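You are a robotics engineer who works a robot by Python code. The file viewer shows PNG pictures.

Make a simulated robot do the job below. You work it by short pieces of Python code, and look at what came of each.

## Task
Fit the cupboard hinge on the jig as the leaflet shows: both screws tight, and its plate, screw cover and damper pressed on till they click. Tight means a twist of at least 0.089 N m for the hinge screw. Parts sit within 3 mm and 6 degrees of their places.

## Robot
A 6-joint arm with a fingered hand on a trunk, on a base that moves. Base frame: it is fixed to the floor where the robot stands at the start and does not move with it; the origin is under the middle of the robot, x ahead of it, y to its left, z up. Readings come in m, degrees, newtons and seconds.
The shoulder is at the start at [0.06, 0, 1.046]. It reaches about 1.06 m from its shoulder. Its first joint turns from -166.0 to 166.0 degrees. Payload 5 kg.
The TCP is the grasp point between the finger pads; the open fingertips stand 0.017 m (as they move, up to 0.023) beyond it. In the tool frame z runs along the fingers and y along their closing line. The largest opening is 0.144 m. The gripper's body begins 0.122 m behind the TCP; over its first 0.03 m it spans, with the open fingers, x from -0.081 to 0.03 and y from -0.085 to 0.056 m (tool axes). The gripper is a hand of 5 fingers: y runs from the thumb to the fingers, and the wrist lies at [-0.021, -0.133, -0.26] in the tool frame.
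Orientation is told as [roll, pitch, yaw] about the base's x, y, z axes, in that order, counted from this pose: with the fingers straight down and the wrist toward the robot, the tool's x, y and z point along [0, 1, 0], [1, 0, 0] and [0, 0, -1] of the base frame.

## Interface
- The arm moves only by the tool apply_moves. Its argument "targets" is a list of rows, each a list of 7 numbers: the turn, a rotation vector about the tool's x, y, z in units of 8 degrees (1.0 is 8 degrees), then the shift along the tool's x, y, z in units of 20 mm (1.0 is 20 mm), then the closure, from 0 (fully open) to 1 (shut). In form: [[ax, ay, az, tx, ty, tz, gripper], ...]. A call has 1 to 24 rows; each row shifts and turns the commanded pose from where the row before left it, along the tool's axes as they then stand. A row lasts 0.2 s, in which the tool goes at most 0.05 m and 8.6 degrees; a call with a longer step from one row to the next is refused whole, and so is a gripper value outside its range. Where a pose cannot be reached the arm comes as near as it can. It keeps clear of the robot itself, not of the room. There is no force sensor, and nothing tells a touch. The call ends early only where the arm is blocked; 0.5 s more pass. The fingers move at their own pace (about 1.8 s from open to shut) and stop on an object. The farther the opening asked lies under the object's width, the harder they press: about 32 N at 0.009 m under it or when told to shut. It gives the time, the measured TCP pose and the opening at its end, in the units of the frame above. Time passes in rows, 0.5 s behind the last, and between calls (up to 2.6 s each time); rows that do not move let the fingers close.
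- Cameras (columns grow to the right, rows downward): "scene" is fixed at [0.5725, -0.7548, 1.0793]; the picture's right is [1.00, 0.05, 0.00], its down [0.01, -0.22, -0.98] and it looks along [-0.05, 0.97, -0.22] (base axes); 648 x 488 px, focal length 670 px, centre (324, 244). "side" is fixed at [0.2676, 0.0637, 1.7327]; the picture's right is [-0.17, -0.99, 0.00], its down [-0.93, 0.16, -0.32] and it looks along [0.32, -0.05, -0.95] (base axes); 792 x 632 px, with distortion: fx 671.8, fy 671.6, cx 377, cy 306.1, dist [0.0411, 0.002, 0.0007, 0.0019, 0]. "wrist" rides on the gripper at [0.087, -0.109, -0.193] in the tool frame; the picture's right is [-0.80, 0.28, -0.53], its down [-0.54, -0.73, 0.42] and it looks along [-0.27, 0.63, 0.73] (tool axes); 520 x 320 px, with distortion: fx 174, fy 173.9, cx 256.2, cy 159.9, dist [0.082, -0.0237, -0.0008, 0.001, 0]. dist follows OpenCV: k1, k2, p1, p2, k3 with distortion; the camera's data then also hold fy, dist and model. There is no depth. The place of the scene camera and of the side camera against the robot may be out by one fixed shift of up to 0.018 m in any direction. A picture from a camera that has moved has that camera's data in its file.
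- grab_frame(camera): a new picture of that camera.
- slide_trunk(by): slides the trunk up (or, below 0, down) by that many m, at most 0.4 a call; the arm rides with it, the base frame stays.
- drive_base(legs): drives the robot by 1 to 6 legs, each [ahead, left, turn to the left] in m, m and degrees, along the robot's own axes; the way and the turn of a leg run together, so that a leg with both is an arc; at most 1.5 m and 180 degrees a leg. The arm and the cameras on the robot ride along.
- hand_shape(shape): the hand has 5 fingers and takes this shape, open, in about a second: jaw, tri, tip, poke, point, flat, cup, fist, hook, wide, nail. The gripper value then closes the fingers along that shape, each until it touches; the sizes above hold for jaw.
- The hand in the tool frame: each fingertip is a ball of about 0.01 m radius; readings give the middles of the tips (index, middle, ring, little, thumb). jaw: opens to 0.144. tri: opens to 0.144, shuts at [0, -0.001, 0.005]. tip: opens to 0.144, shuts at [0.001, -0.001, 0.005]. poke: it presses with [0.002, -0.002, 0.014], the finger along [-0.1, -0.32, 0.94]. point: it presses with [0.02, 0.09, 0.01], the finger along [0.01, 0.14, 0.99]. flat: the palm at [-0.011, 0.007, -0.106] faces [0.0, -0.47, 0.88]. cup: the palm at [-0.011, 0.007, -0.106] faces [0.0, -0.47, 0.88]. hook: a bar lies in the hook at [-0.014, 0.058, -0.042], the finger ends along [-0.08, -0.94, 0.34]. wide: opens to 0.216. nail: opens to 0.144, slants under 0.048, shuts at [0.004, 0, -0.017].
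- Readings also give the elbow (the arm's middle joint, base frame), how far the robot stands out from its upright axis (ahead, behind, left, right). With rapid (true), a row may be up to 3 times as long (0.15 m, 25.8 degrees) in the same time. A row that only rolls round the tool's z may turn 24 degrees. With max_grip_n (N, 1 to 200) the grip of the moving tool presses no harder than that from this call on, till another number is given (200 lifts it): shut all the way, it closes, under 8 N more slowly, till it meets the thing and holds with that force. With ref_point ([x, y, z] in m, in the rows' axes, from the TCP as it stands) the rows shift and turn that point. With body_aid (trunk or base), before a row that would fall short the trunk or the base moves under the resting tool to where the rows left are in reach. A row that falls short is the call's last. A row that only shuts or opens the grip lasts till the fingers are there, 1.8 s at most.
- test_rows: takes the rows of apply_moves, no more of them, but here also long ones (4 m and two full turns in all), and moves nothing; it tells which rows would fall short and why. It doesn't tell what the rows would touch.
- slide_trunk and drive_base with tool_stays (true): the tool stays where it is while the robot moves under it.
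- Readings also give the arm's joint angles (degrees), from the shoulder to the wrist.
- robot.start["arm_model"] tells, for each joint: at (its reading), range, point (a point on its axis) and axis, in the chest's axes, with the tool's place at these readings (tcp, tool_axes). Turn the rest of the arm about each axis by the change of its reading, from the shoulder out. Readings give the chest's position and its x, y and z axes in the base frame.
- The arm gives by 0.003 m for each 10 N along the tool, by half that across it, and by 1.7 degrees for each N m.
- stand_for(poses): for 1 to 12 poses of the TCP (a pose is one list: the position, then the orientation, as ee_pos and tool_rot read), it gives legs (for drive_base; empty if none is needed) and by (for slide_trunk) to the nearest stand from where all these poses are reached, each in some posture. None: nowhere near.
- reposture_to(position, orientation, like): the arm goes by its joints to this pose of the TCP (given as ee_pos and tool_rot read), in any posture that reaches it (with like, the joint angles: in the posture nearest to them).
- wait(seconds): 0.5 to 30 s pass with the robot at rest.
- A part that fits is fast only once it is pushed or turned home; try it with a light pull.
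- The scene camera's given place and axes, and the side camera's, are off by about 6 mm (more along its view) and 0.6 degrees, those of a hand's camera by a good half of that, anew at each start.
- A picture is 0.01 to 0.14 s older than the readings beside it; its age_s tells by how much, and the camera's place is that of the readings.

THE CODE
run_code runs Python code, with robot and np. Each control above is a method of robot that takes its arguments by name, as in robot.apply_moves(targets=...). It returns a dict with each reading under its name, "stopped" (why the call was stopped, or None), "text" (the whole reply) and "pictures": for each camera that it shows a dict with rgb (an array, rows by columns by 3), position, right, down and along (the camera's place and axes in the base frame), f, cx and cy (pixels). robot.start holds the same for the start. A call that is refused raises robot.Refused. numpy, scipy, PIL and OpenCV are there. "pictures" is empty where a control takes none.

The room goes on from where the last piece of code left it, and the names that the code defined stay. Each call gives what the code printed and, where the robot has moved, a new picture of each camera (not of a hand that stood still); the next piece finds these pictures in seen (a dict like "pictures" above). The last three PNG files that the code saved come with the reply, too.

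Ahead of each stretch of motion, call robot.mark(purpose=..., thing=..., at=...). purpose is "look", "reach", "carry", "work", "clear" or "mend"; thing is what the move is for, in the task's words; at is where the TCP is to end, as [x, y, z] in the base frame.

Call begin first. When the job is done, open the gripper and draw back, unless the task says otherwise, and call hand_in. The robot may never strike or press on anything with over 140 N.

Request:
begin()

```text
The code runs in /workdir/runs/start0.
time: 0.0
ee_pos: [0.4031, -0.3155, 1.0049]
tool_rot: [0.0, 0.0, 0.0]
opening: 0.1437
shape: jaw
fingertips: [[0.0091, 0.0812, 0.0045], [-0.0159, 0.0819, 0.0058], [-0.0384, 0.0826, 0.0004], [-0.0613, 0.0799, -0.0265], [-0.0006, -0.083, 0.0027]]
joint angles: [58.0, -5.2, 0.0, 120.0, 24.7, 60.0, -96.4]
elbow: [0.0632, -0.0111, 1.4016]
trunk travel left (down, up): [-0.455, 0.135]
robot x, y, heading: [0.0006, -0.0019, -0.1]
stands out: [0.511, 0.319, 0.319, 0.404]
chest position: [0.0, -0.0004, 1.0453]
chest axes: [[1.0, 0.0, -0.0002], [0.0, 1.0, 0.0003], [0.0002, -0.0003, 1.0]]
at 0 s; pictures: scene, wrist, side
```

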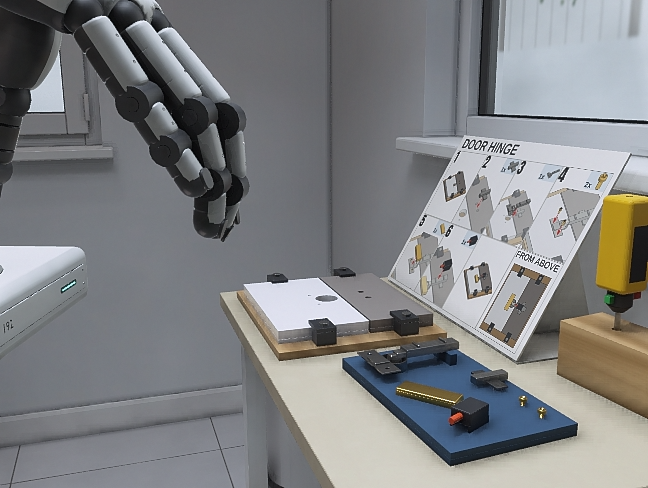

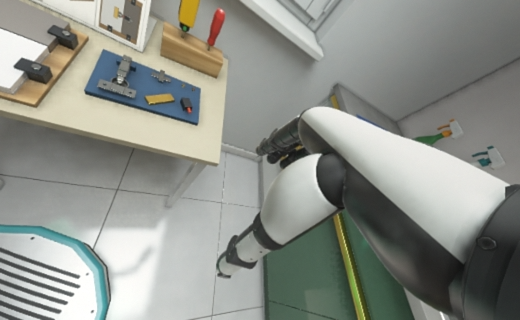

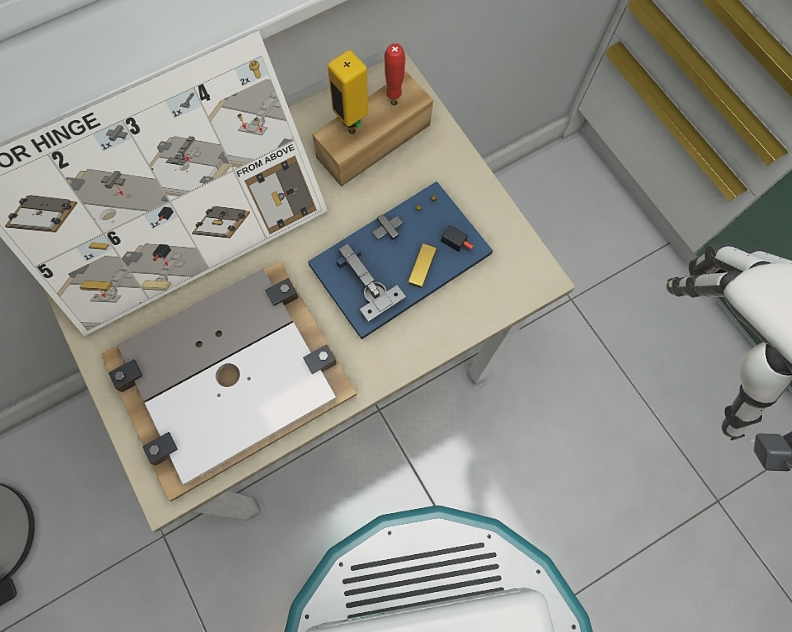

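```python
from PIL import Image
import cv2
print(robot.start.keys())
for k,v in robot.start.items():
    if k not in('pictures','text'): print(k,v)
P=robot.start['pictures']
for c in P:
    print(c,{k:v for k,v in P[c].items() if k!='rgb'})
def crop(img,box,s,name):
    im=Image.fromarray(img).crop(box); im=im.resize((int(im.width*s),int(im.height*s)),Image.LANCZOS); im.save(name)
crop(P['side']['rgb'],(0,20,340,340),4,'a.png')
crop(P['scene']['rgb'],(380,125,648,375),5,'b.png')
crop(P['side']['rgb'],(295,165,505,345),6,'c.png')
```

```text
dict_keys(['stopped', 'text', 'time', 'ee_pos', 'tool_rot', 'opening', 'shape', 'fingertips', 'joint angles', 'elbow', 'trunk travel left (down, up)', 'robot x, y, heading', 'stands out', 'chest position', 'chest axes', 'pictures', 'arm_model'])
stopped None
time 0.0
ee_pos [0.4031, -0.3155, 1.0049]
tool_rot [0.0, 0.0, 0.0]
opening 0.1437
shape jaw
fingertips [[0.0091, 0.0812, 0.0045], [-0.0159, 0.0819, 0.0058], [-0.0384, 0.0826, 0.0004], [-0.0613, 0.0799, -0.0265], [-0.0006, -0.083, 0.0027]]
joint angles [58.0, -5.2, 0.0, 120.0, 24.7, 60.0, -96.4]
elbow [0.0632, -0.0111, 1.4016]
trunk travel left (down, up) [-0.455, 0.135]
robot x, y, heading [0.0006, -0.0019, -0.1]
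stands out [0.511, 0.319, 0.319, 0.404]
chest position [0.0, -0.0004, 1.0453]
chest axes [[1.0, 0.0, -0.0002], [0.0, 1.0, 0.0003], [0.0002, -0.0003, 1.0]]
arm_model {'at': [57.99, -5.16, 0.0, 120.01, 24.68, 59.97, -96.36], 'range': [[-164.0, 164.0], [-84.0, 118.0], [0.0, 0.0], [2.0, 147.0], [-164.0, 164.0], [-164.0, 164.0], [-172.0, 172.0]], 'point': [[0.0598, 0.0003, -0.1714], [0.0598, 0.0004, 0.0003], [0.0547, 0.0085, 0.1059], [0.0635, -0.0056, 0.3561], [0.1354, -0.1206, 0.3365], [0.2696, -0.3353, 0.2193], [0.3117, -0.3353, 0.1634]], 'axis': [[0.0002, -0.0003, -1.0], [0.848, 0.5301, 0.0], [0.0, 0.0, 0.0], [0.848, 0.5301, 0.0], [0.4811, -0.7696, -0.4199], [0.9883, -0.0966, 0.1181], [0.6015, -0.0007, -0.7989]], 'slides': [False, False, False, False, False, False, False], 'tcp': [0.4028, -0.3142, -0.0409], 'tool_axes': [[0.0007, 1.0, -0.0004], [1.0, -0.0007, -0.0004], [-0.0004, -0.0004, -1.0]]}
scene {'position': array([ 0.5725, -0.7548,  1.0793]), 'right': array([0.9988, 0.0496, 0.    ]), 'down': array([ 0.0108, -0.2174, -0.976 ]), 'along': array([-0.0484,  0.9748, -0.2177]), 'f': 670.4, 'cx': 324.0, 'cy': 244.0, 'age_s': 0.031}
wrist {'position': array([ 0.2928, -0.2267,  1.1989]), 'right': array([ 0.2837, -0.7962,  0.5343]), 'down': array([-0.7269, -0.542 , -0.4218]), 'along': array([ 0.6254, -0.2687, -0.7325]), 'f': 174.0, 'cx': 256.2, 'cy': 159.9, 'fy': 173.9, 'dist': array([ 0.082 , -0.0237, -0.0008,  0.001 ,  0.    ]), 'model': 'radial', 'age_s': 0.024}
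side {'position': array([0.2676, 0.0637, 1.7327]), 'right': array([-0.1668, -0.986 ,  0.    ]), 'down': array([-0.9342,  0.1581, -0.3199]), 'along': array([ 0.3155, -0.0534, -0.9474]), 'f': 671.8, 'cx': 377.0, 'cy': 306.1, 'fy': 671.6, 'dist': array([0.0411, 0.002 , 0.0007, 0.0019, 0.    ]), 'model': 'radial', 'age_s': 0.026}
at 0 s; pictures: a.png, b.png, c.png
```

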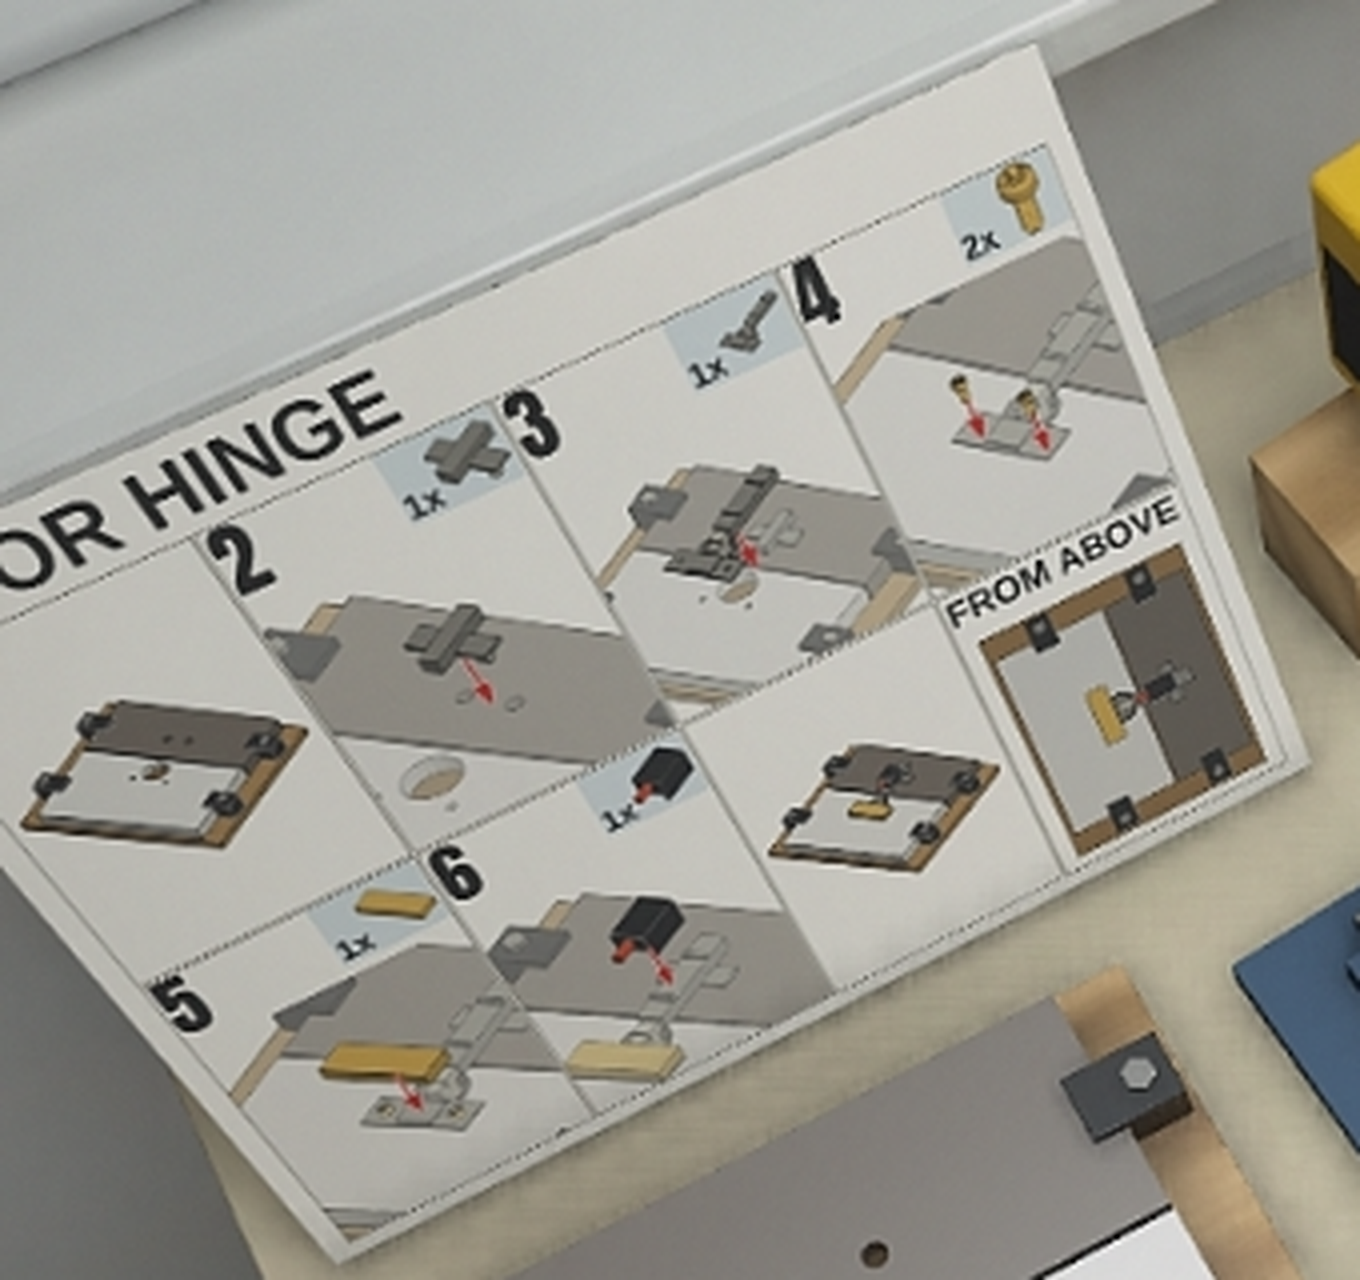

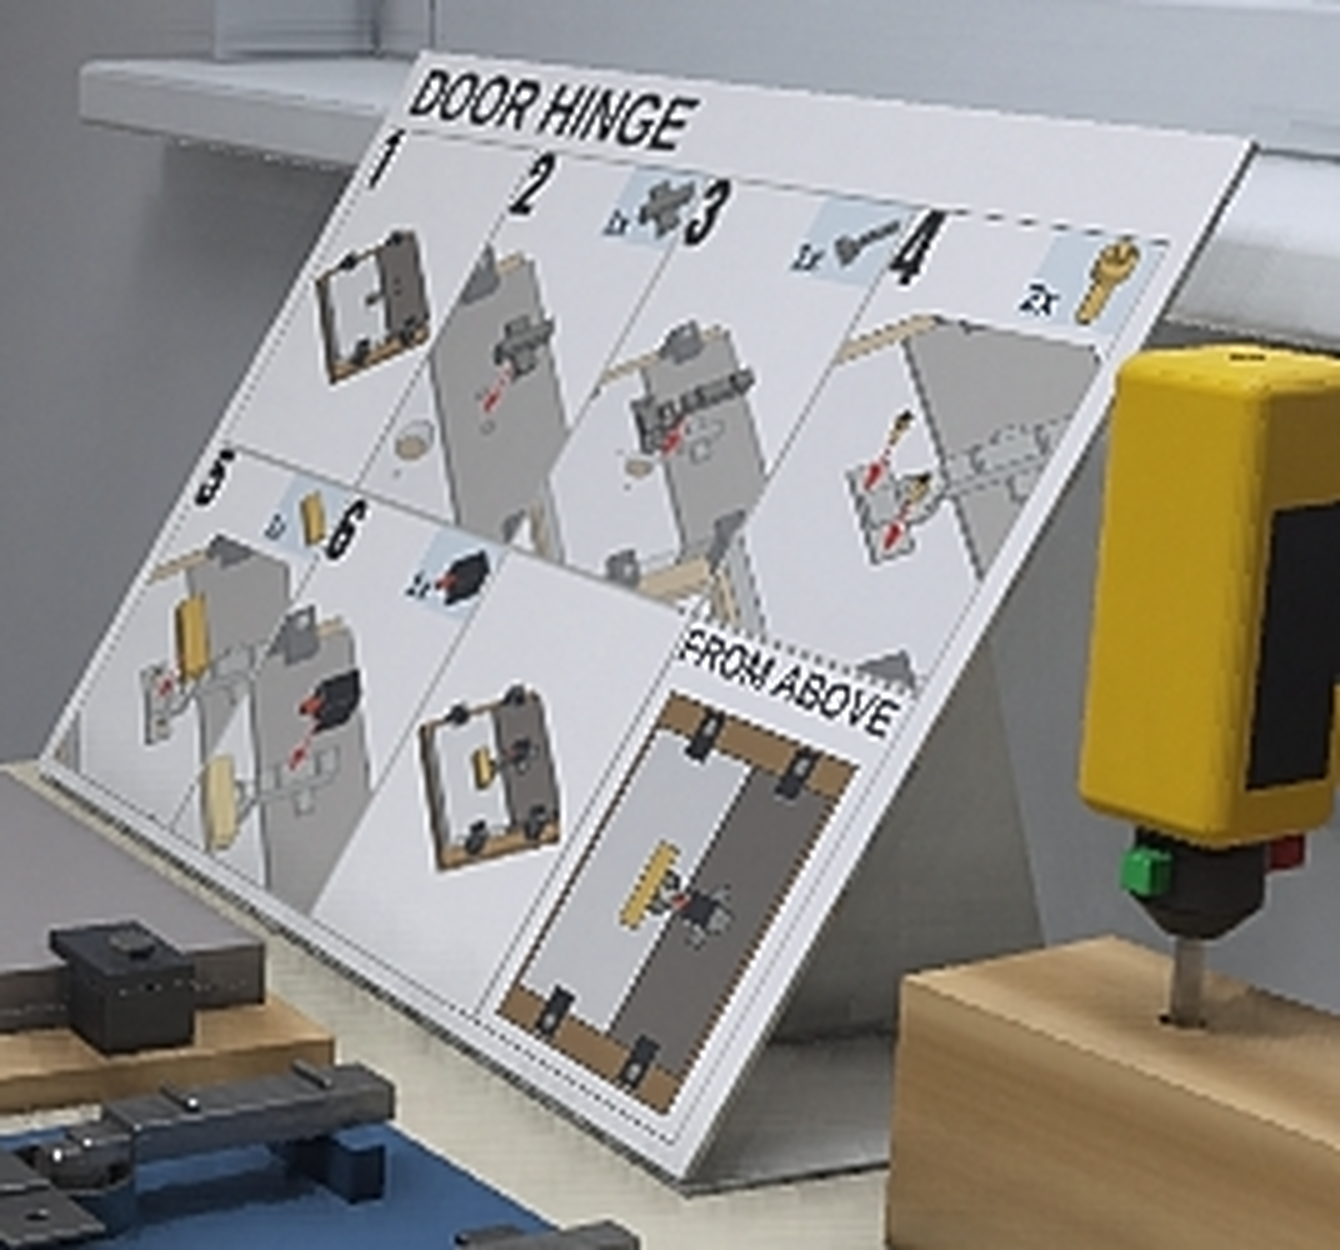

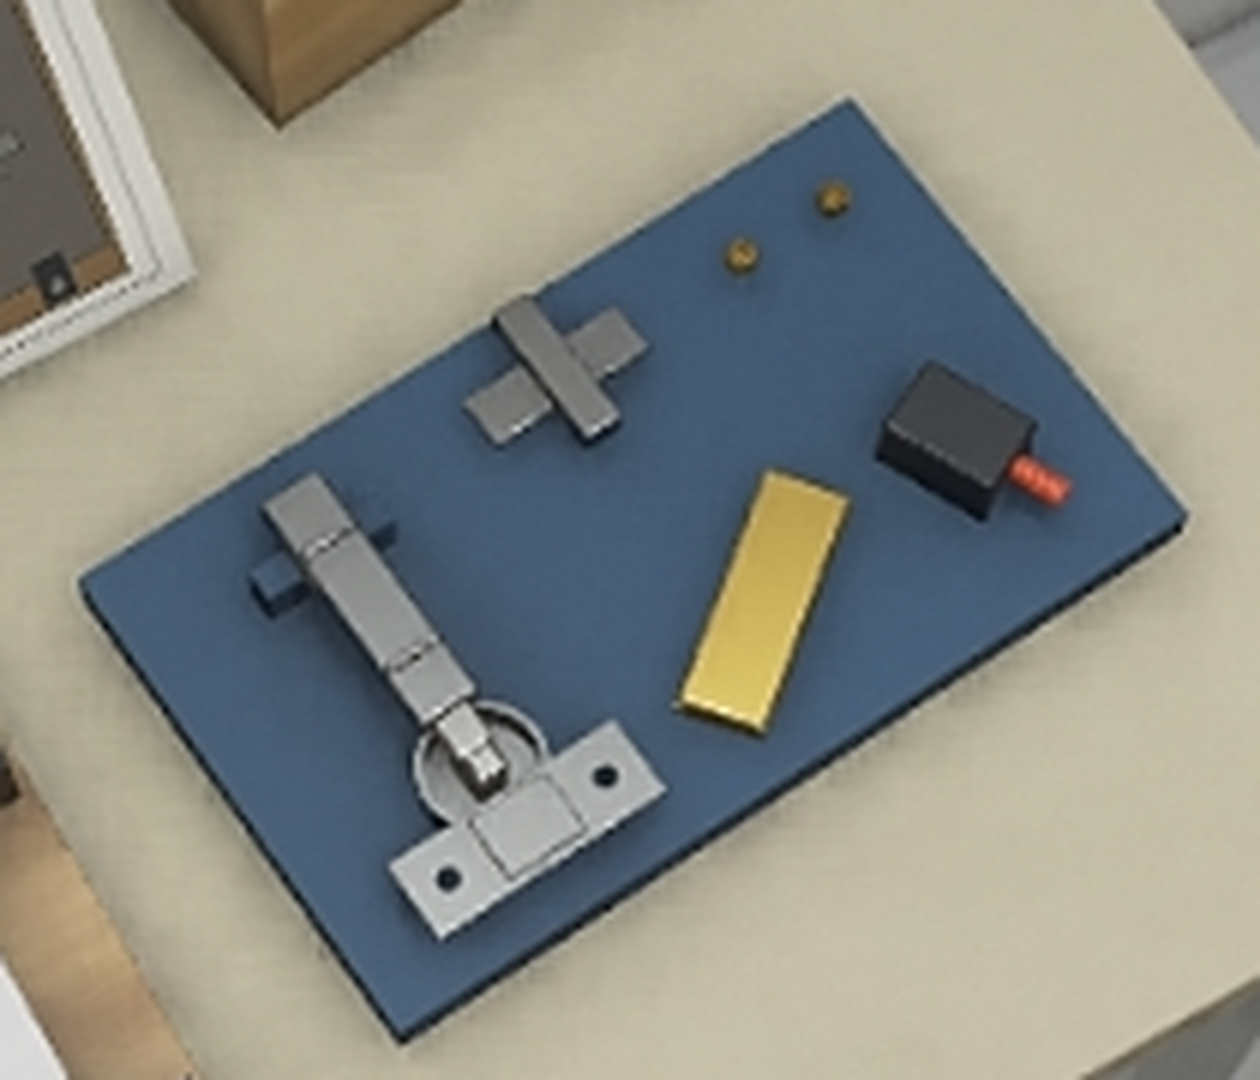

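```python
crop(P['scene']['rgb'],(335,325,590,475),6,'a.png')
crop(P['scene']['rgb'],(225,255,465,375),6,'b.png')
crop(P['side']['rgb'],(295,30,455,200),7,'c.png')
```

```text
at 0 s; pictures: a.png, b.png, c.png
```

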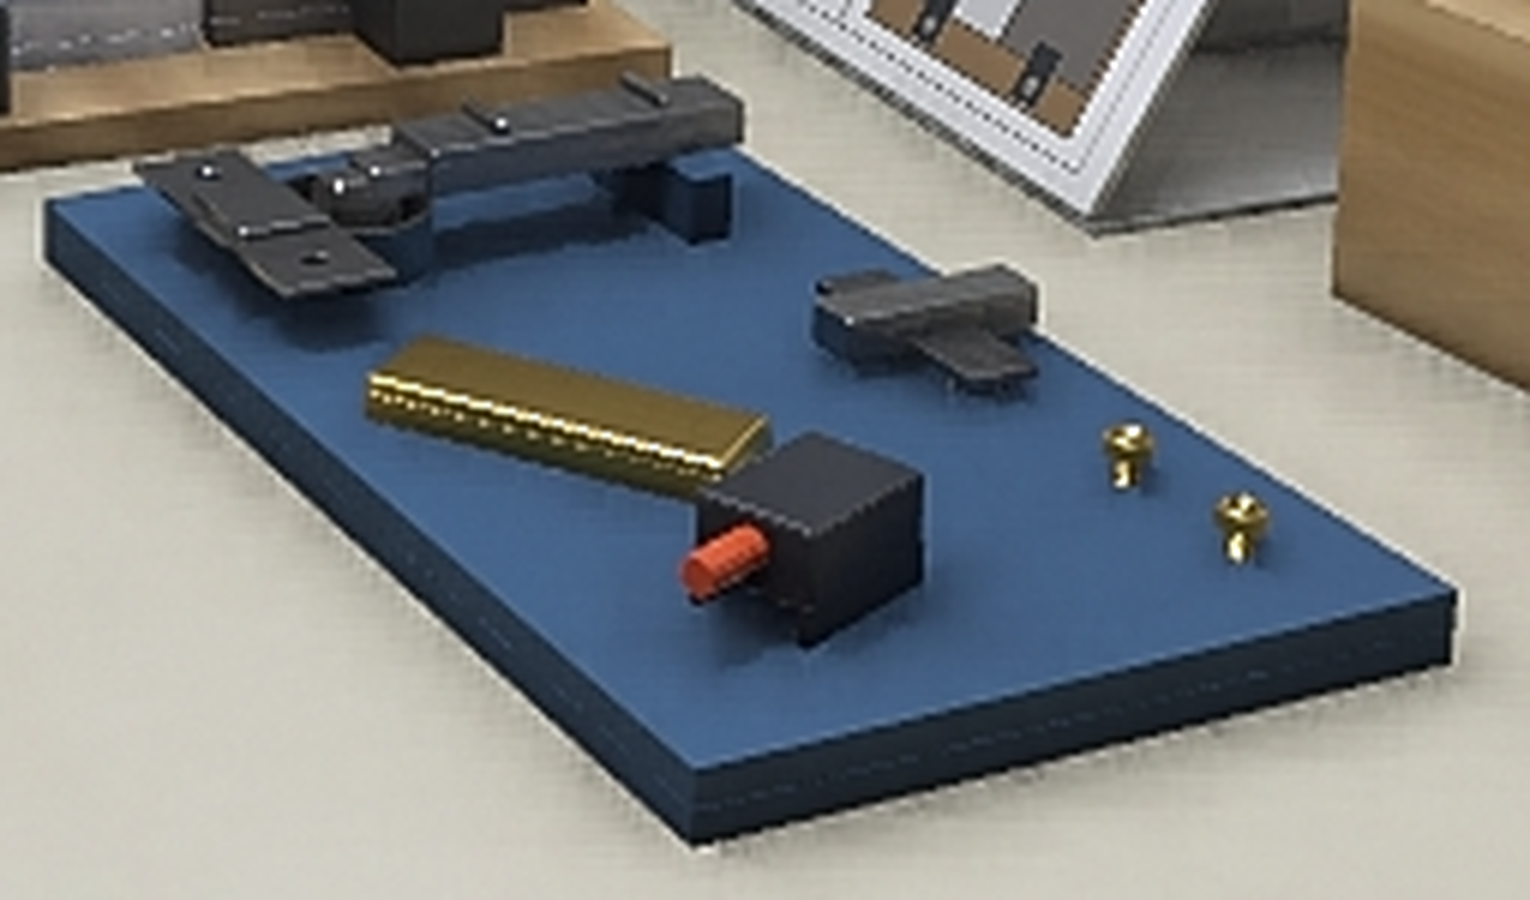

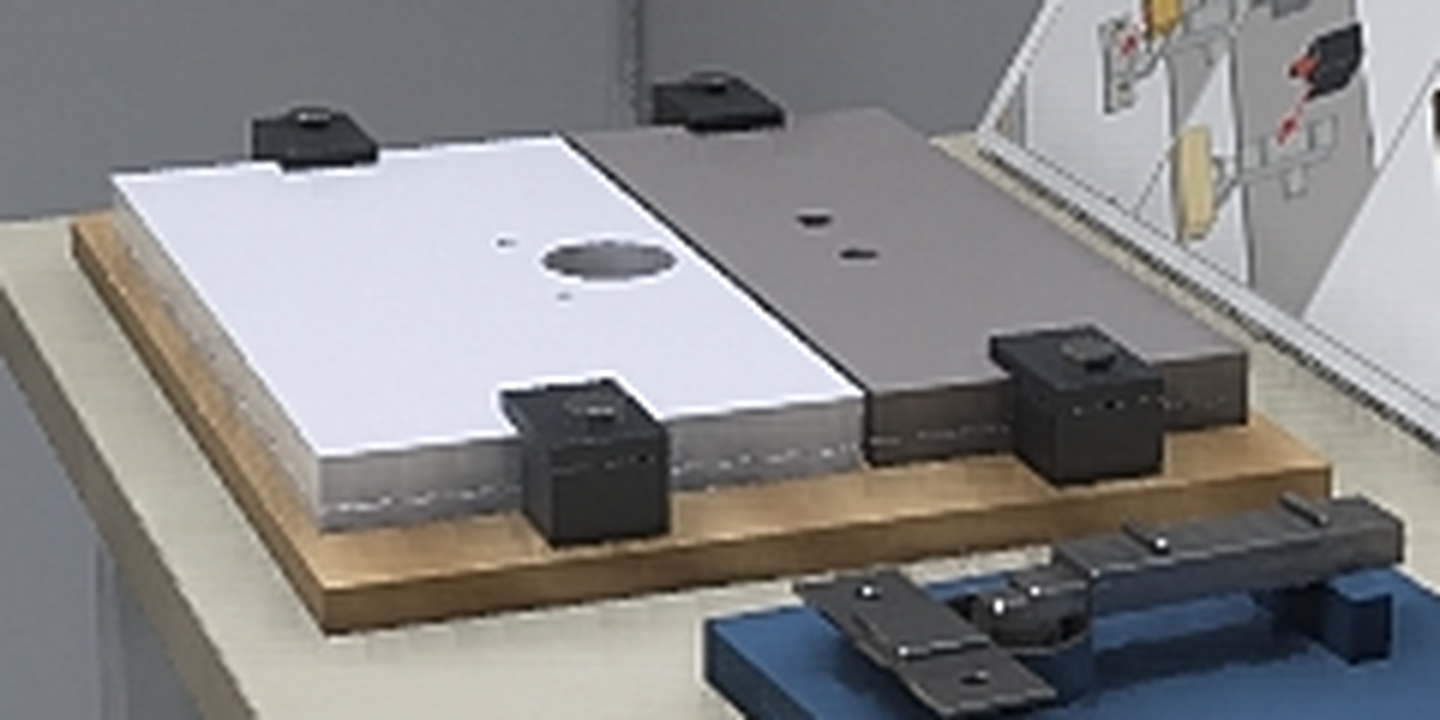

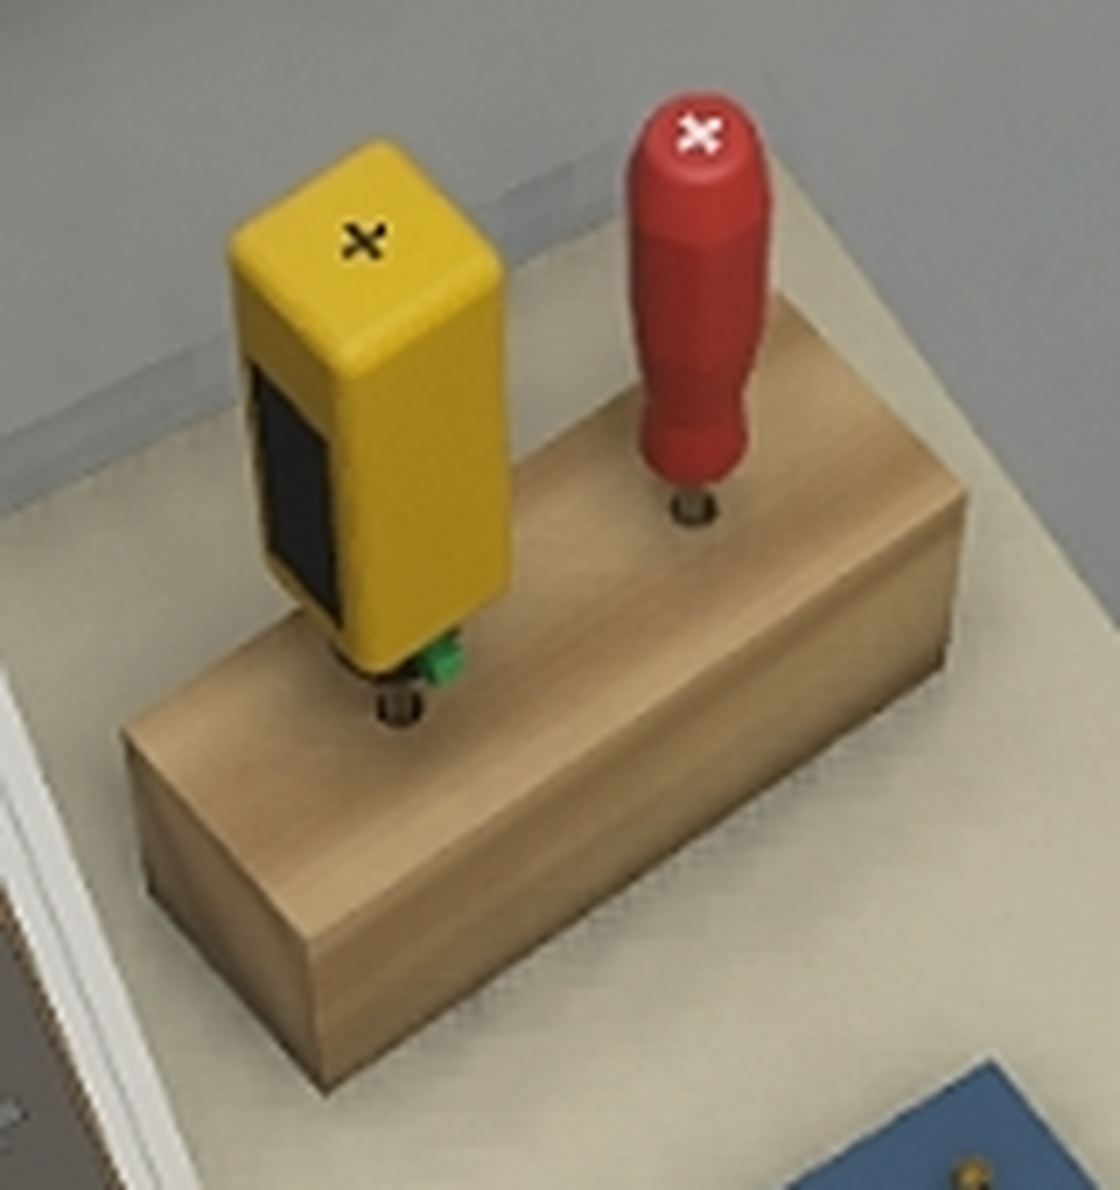

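```python
from scipy.spatial.transform import Rotation as Rot
from scipy.optimize import least_squares
from PIL import ImageDraw
np.set_printoptions(precision=4,suppress=True,linewidth=160)
def camof(p):
    R=np.array([p['right'],p['down'],p['along']],float)
    U,_,Vt=np.linalg.svd(R); R=U@Vt
    return dict(C=np.array(p['position'],float),R=R,fx=p['f'],fy=p.get('fy',p['f']),cx=p['cx'],cy=p['cy'],dist=np.array(p.get('dist',np.zeros(5)),float))
def proj(c,X):
    X=np.atleast_2d(X); q=(X-c['C'])@c['R'].T
    x=q[:,0]/q[:,2]; y=q[:,1]/q[:,2]; k1,k2,p1,p2,k3=c['dist']; r2=x*x+y*y
    f=1+k1*r2+k2*r2*r2+k3*r2**3
    xd=x*f+2*p1*x*y+p2*(r2+2*x*x); yd=y*f+p1*(r2+2*y*y)+2*p2*x*y
    o=np.c_[c['fx']*xd+c['cx'],c['fy']*yd+c['cy']]
    return o[0] if len(o)==1 else o
def ray(c,uv):
    xd=(uv[0]-c['cx'])/c['fx']; yd=(uv[1]-c['cy'])/c['fy']; x,y=xd,yd; k1,k2,p1,p2,k3=c['dist']
    for i in range(30):
        r2=x*x+y*y; f=1+k1*r2+k2*r2*r2+k3*r2**3
        x=(xd-2*p1*x*y-p2*(r2+2*x*x))/f; y=(yd-p1*(r2+2*y*y)-2*p2*x*y)/f
    d=np.array([x,y,1])@c['R']; return d/np.linalg.norm(d)
def onz(c,uv,z):
    d=ray(c,uv); return c['C']+d*(z-c['C'][2])/d[2]
def tri(obs):
    A=np.zeros((3,3)); b=np.zeros(3)
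    for c,uv in obs:
        d=ray(c,uv); M=np.eye(3)-np.outer(d,d); A+=M; b+=M@c['C']
    X=np.linalg.solve(A,b); return X,[proj(c,X)-np.array(uv) for c,uv in obs]
def zoom(img,box,s,name=None,grid=10,pts=None,gain=1.0,gamma=1.0):
    a=np.clip(255*(np.clip(img.astype(float)*gain,0,255)/255)**gamma,0,255).astype(np.uint8)
    im=Image.fromarray(a).crop(box); im=im.resize((int(im.width*s),int(im.height*s)),Image.BICUBIC); d=ImageDraw.Draw(im)
    if grid:
        for x in range((box[0]//grid+1)*grid,box[2],grid):
            d.line([((x-box[0])*s,0),((x-box[0])*s,8)],fill=(255,0,255)); d.text(((x-box[0])*s+2,8),str(x),fill=(255,0,255))
        for y in range((box[1]//grid+1)*grid,box[3],grid):
            d.line([(0,(y-box[1])*s),(8,(y-box[1])*s)],fill=(255,0,255)); d.text((10,(y-box[1])*s-4),str(y),fill=(255,0,255))
    if pts is not None:
        for p in np.atleast_2d(pts):
            x,y=(p[0]-box[0])*s,(p[1]-box[1])*s
            d.line([(x-5,y),(x+5,y)],fill=(0,255,0)); d.line([(x,y-5),(x,y+5)],fill=(0,255,0))
    if name: im.save(name)
    return im
cs0=camof(P['scene']); cd0=camof(P['side']); cw0=camof(P['wrist'])
# several frames to average the grain
fr={c:[P[c]['rgb']] for c in P}
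for i in range(3):
    for c in P:
        r=robot.grab_frame(camera=c); fr[c].append(r['pictures'][c]['rgb'])
for c in P: print(c,[np.abs(f.astype(float)-fr[c][0]).mean() for f in fr[c]])
I0={c:np.mean(fr[c],0) for c in P}
zoom(I0['side'],(95,250,365,510),5,'a.png')
zoom(I0['wrist'],(0,0,240,170),6,'b.png')
```

```text
scene [np.float64(0.0), np.float64(0.7985183498617014), np.float64(0.8006328847061999), np.float64(0.7990306449436686)]
wrist [np.float64(0.0), np.float64(9.353535657051282), np.float64(0.8851121794871795), np.float64(0.8906470352564102)]
side [np.float64(0.0), np.float64(0.7993489749818864), np.float64(0.7995181242807825), np.float64(0.7977646986745088)]
at 0 s; pictures: a.png, b.png
```

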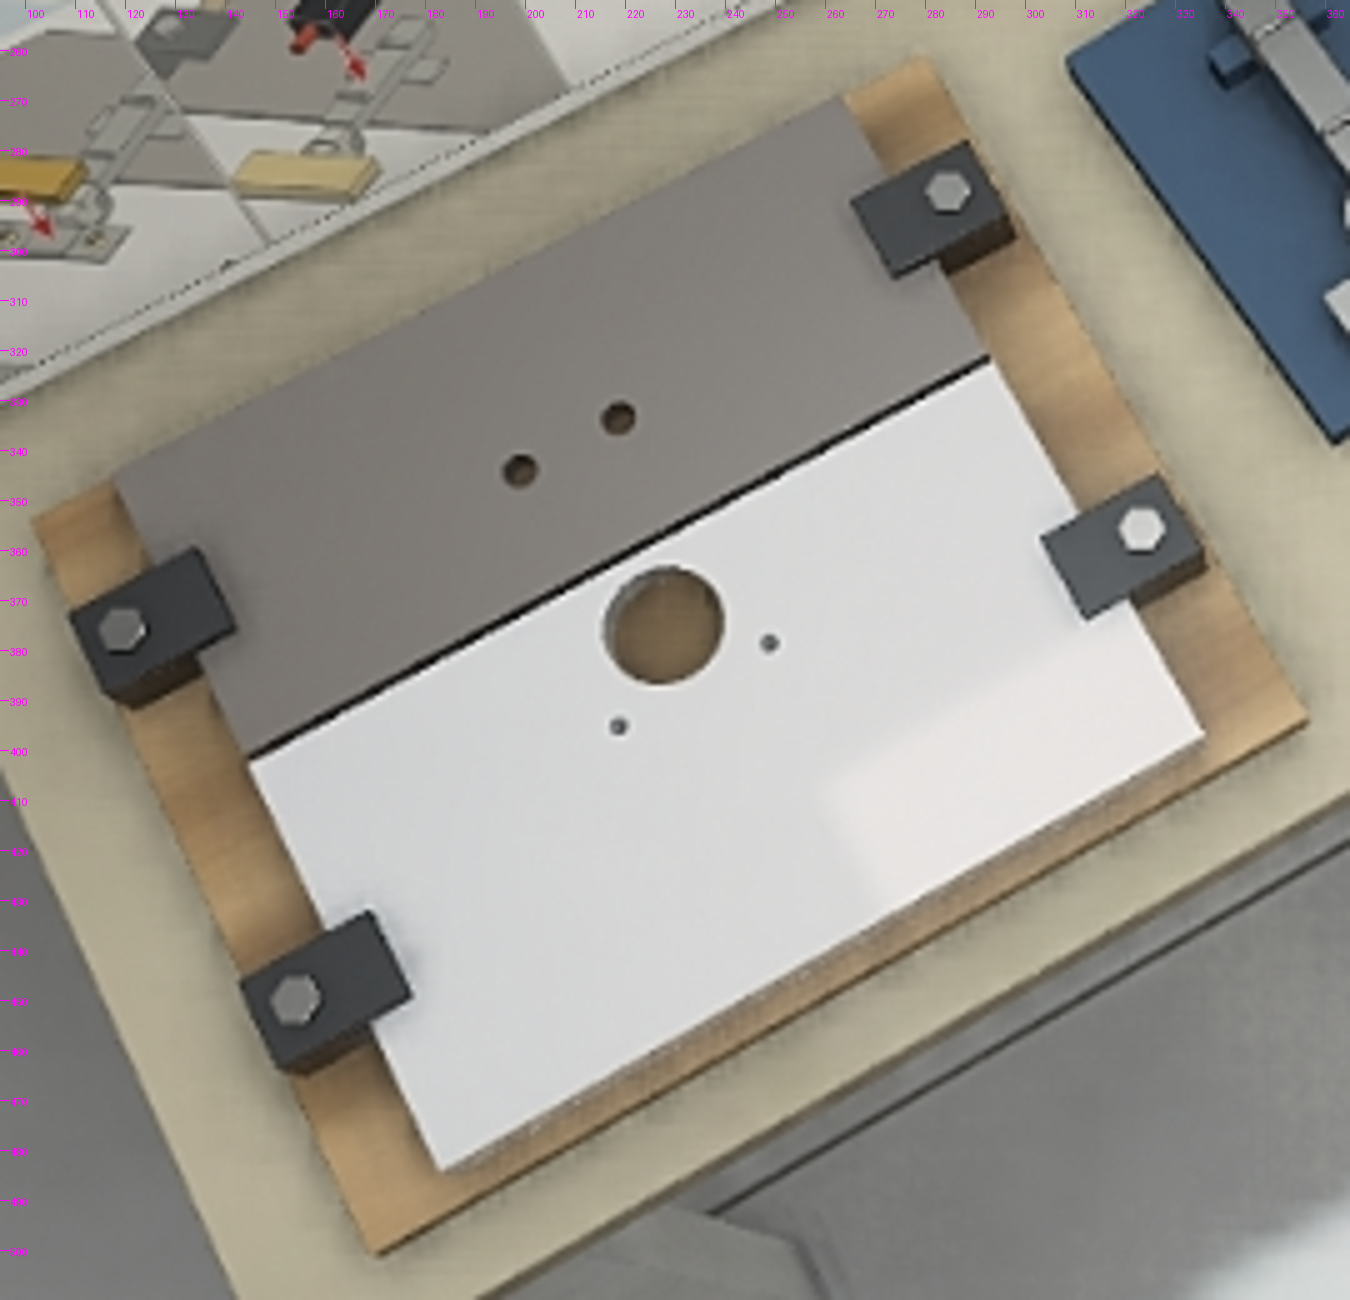

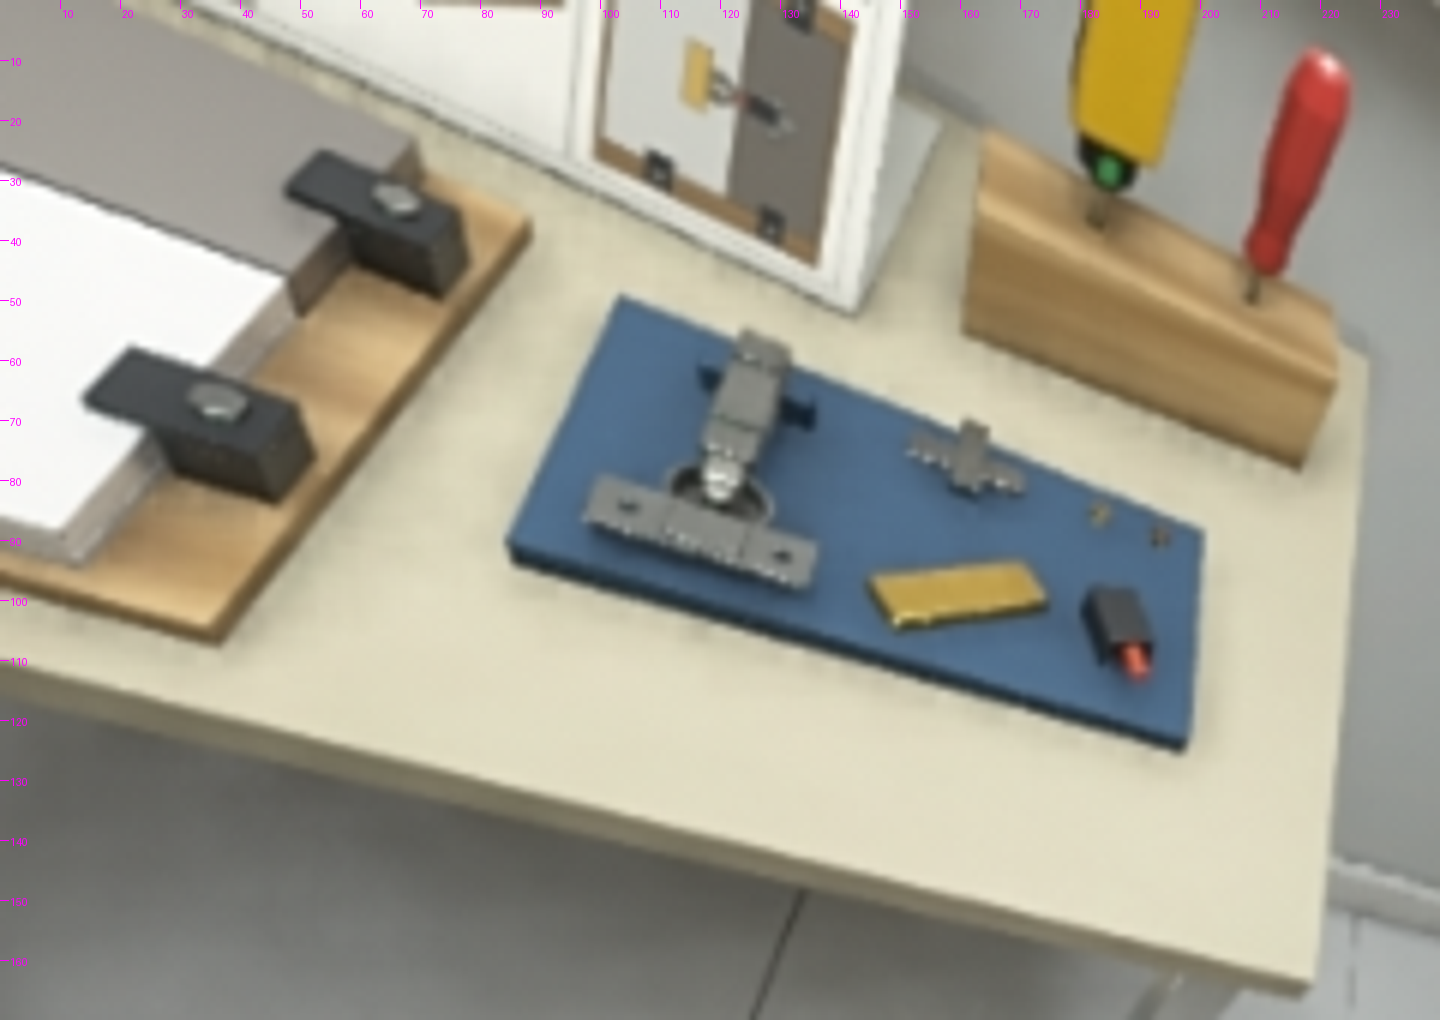

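```python
zoom(I0['scene'],(230,260,350,365),11,'a.png')
zoom(I0['scene'],(340,260,470,400),10,'b.png',gamma=0.8)
zoom(I0['scene'],(440,340,590,470),10,'c.png',gamma=0.8)
```

```text
at 0 s; pictures: a.png, b.png, c.png
```

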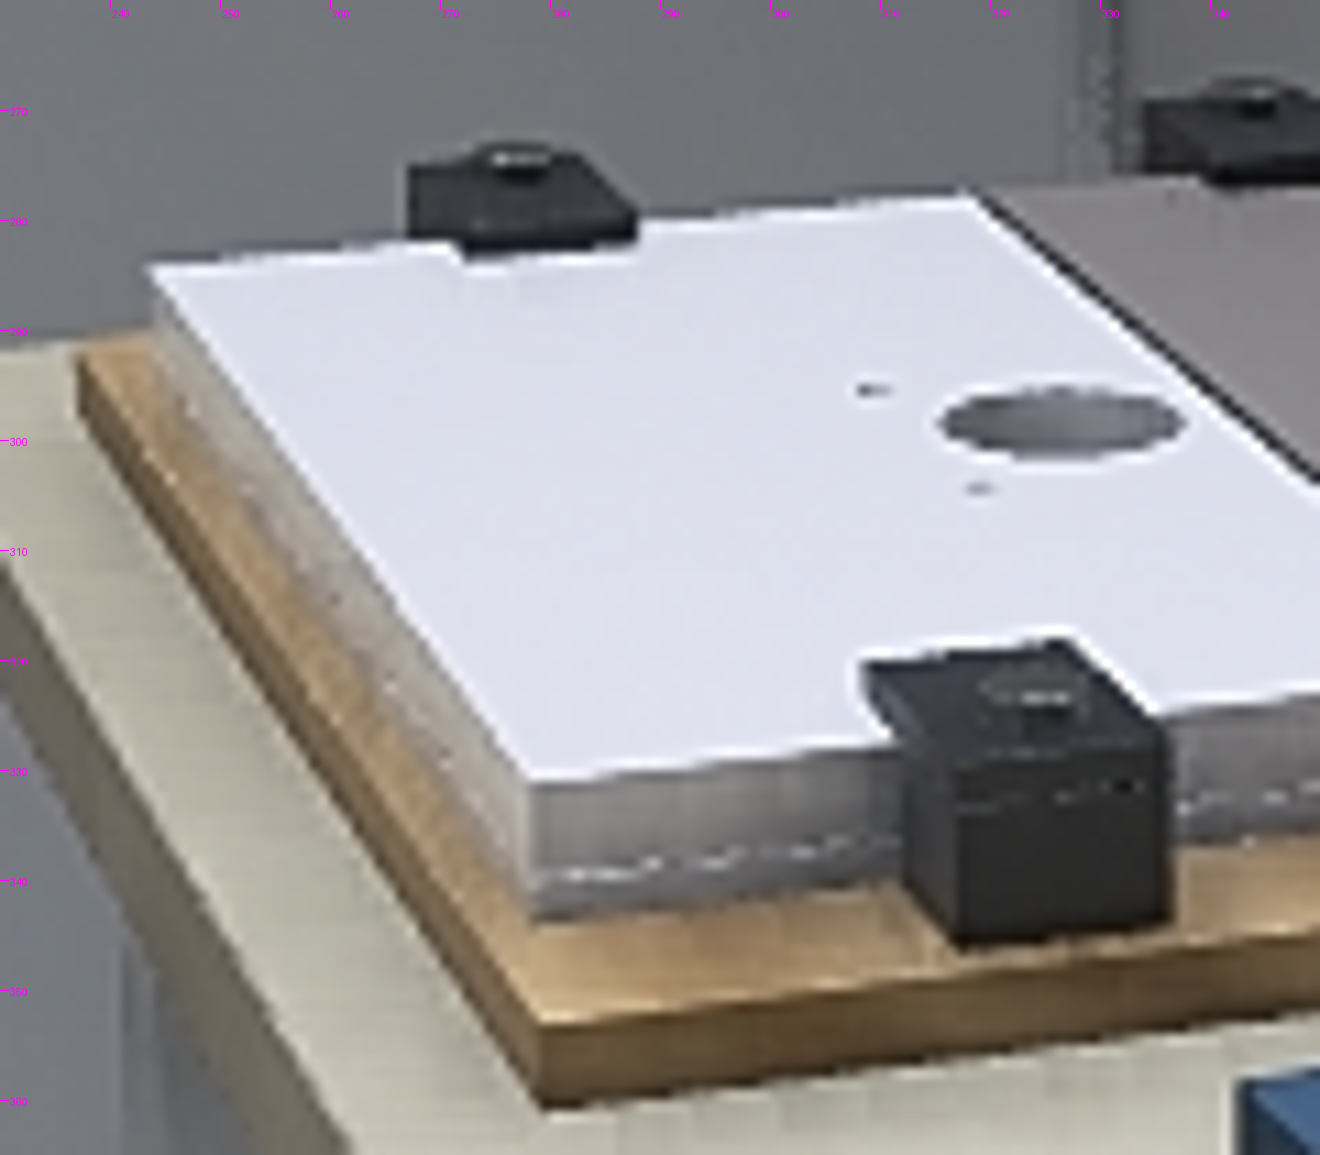

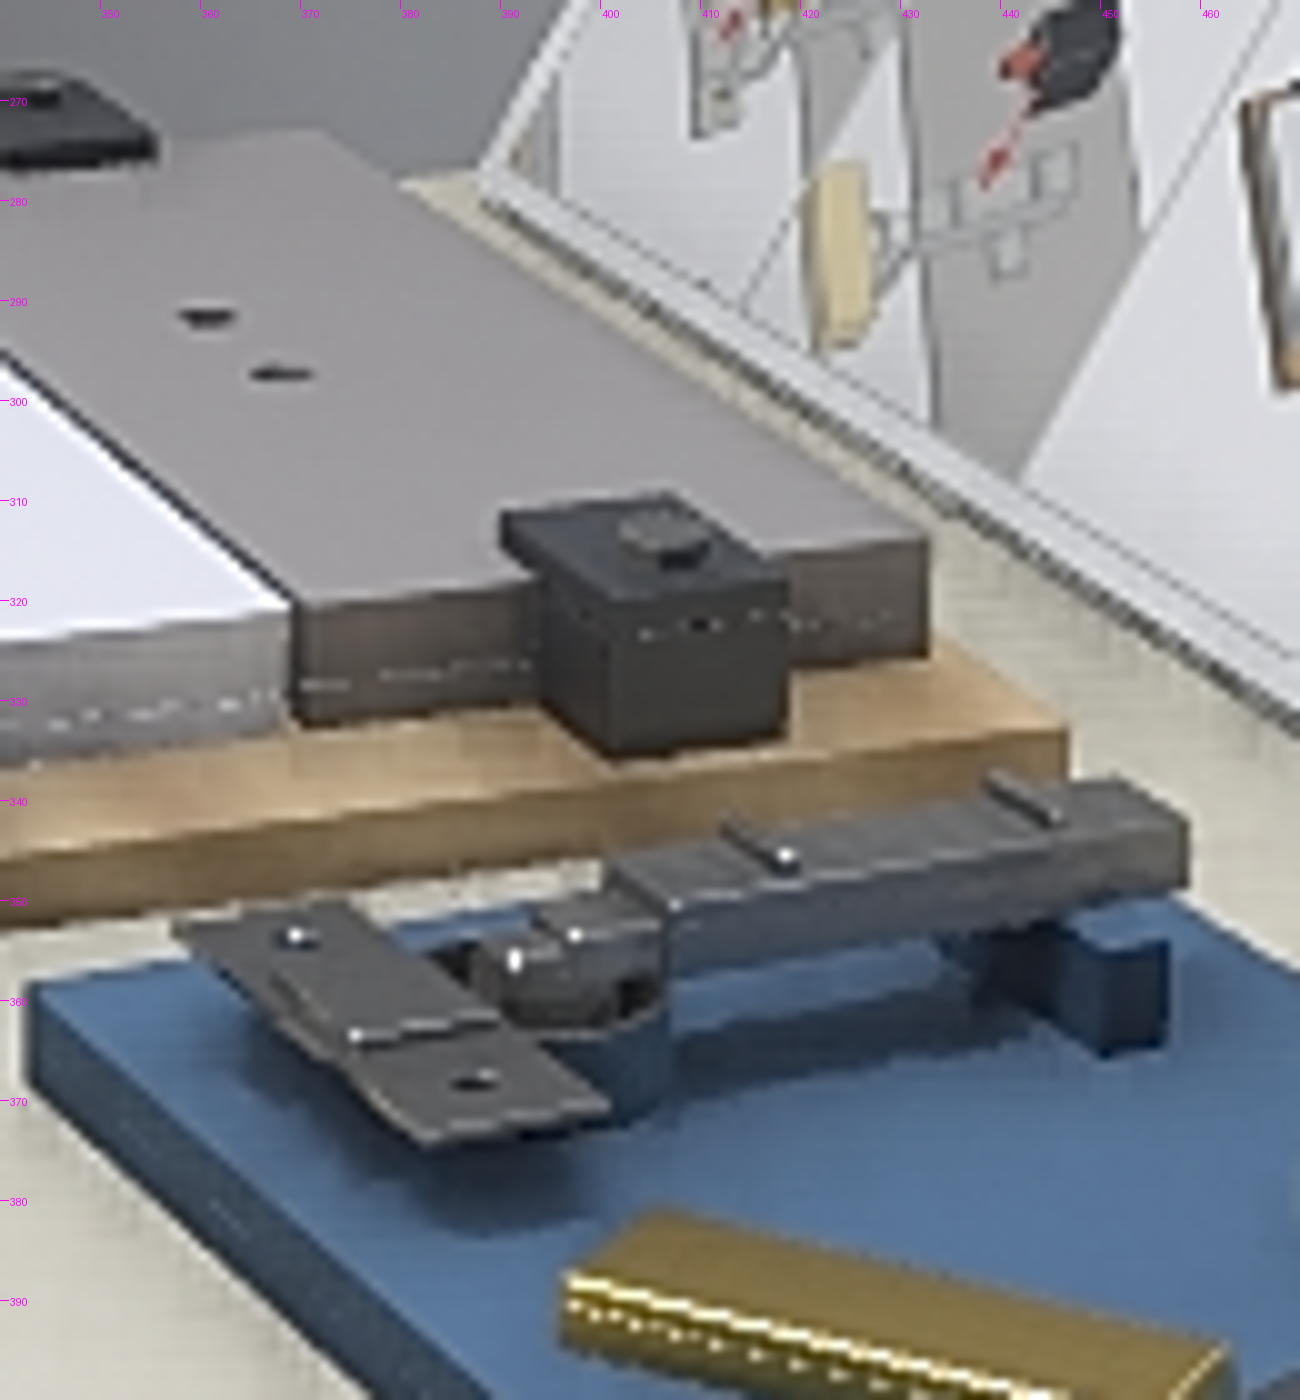

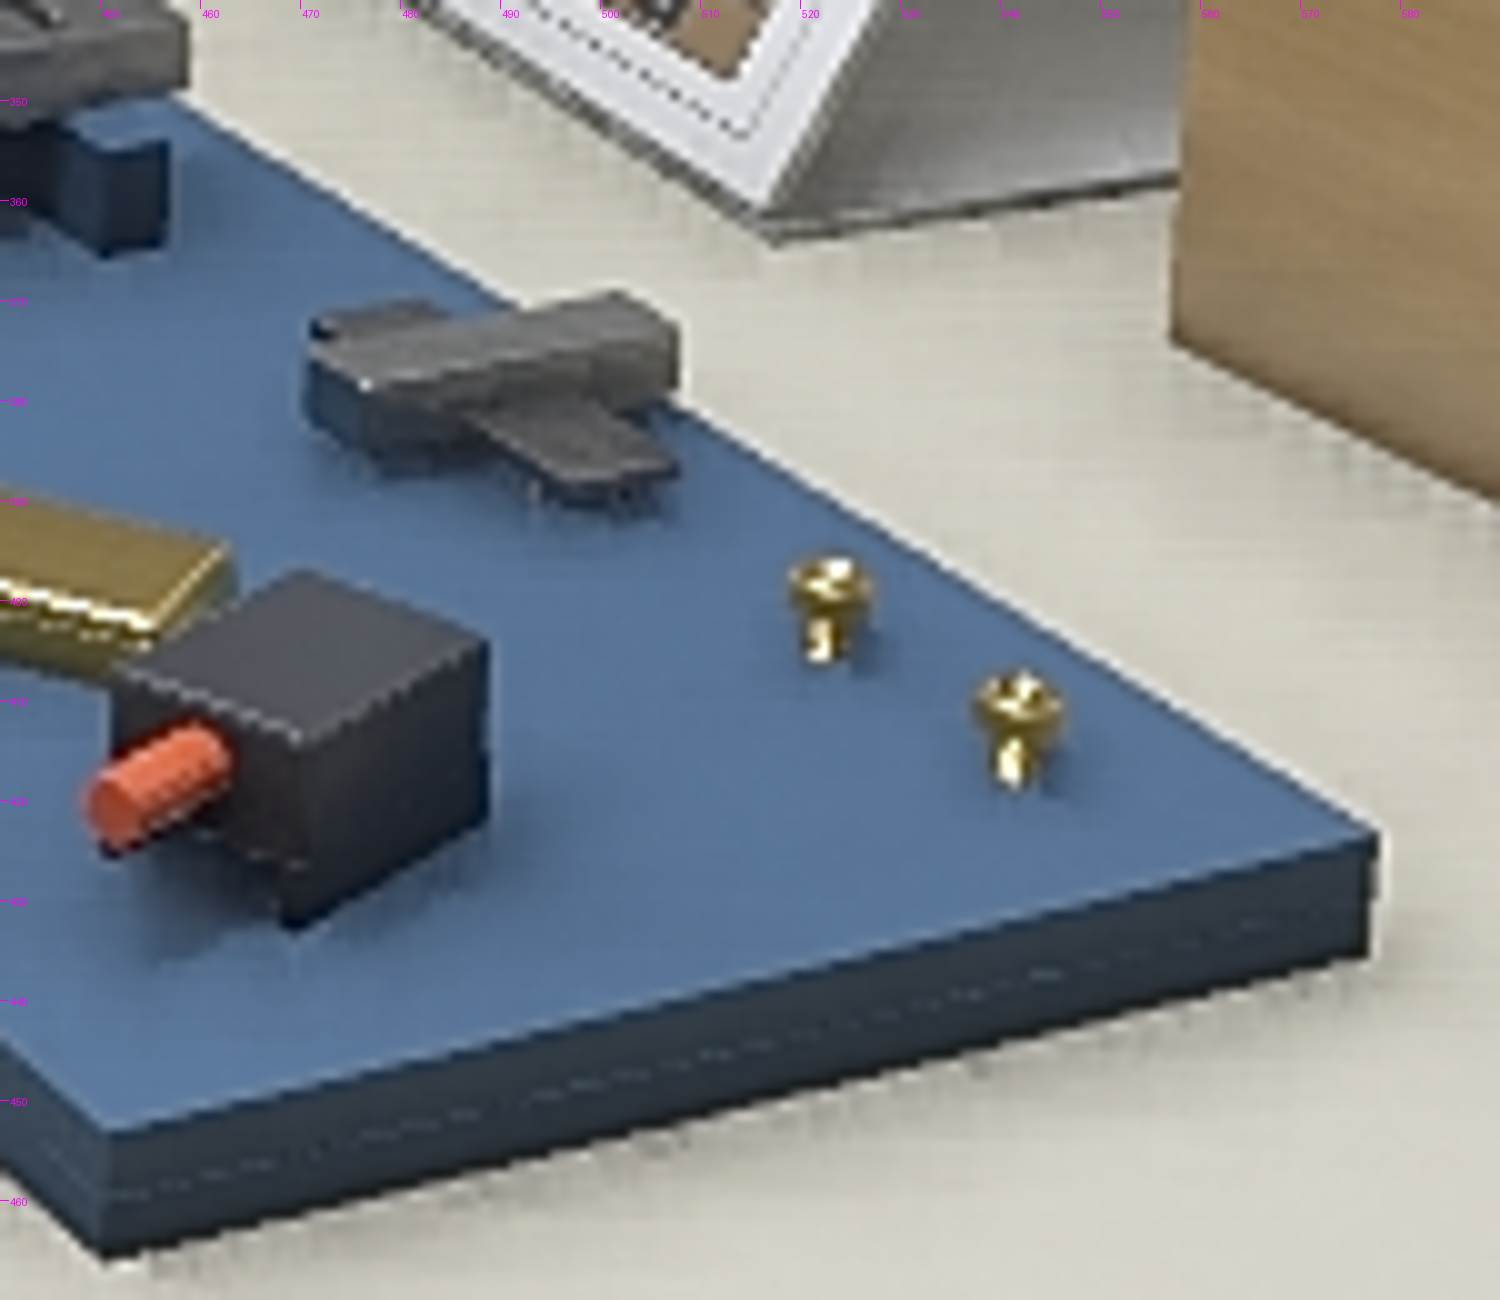

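```python
zoom(I0['side'],(300,225,420,345),11,'a.png',gamma=0.9)
zoom(I0['side'],(365,175,500,300),10,'b.png',gamma=0.9)
zoom(I0['scene'],(540,180,648,420),6,'c.png',gamma=0.9)
```

```text
at 0 s; pictures: a.png, b.png, c.png
```

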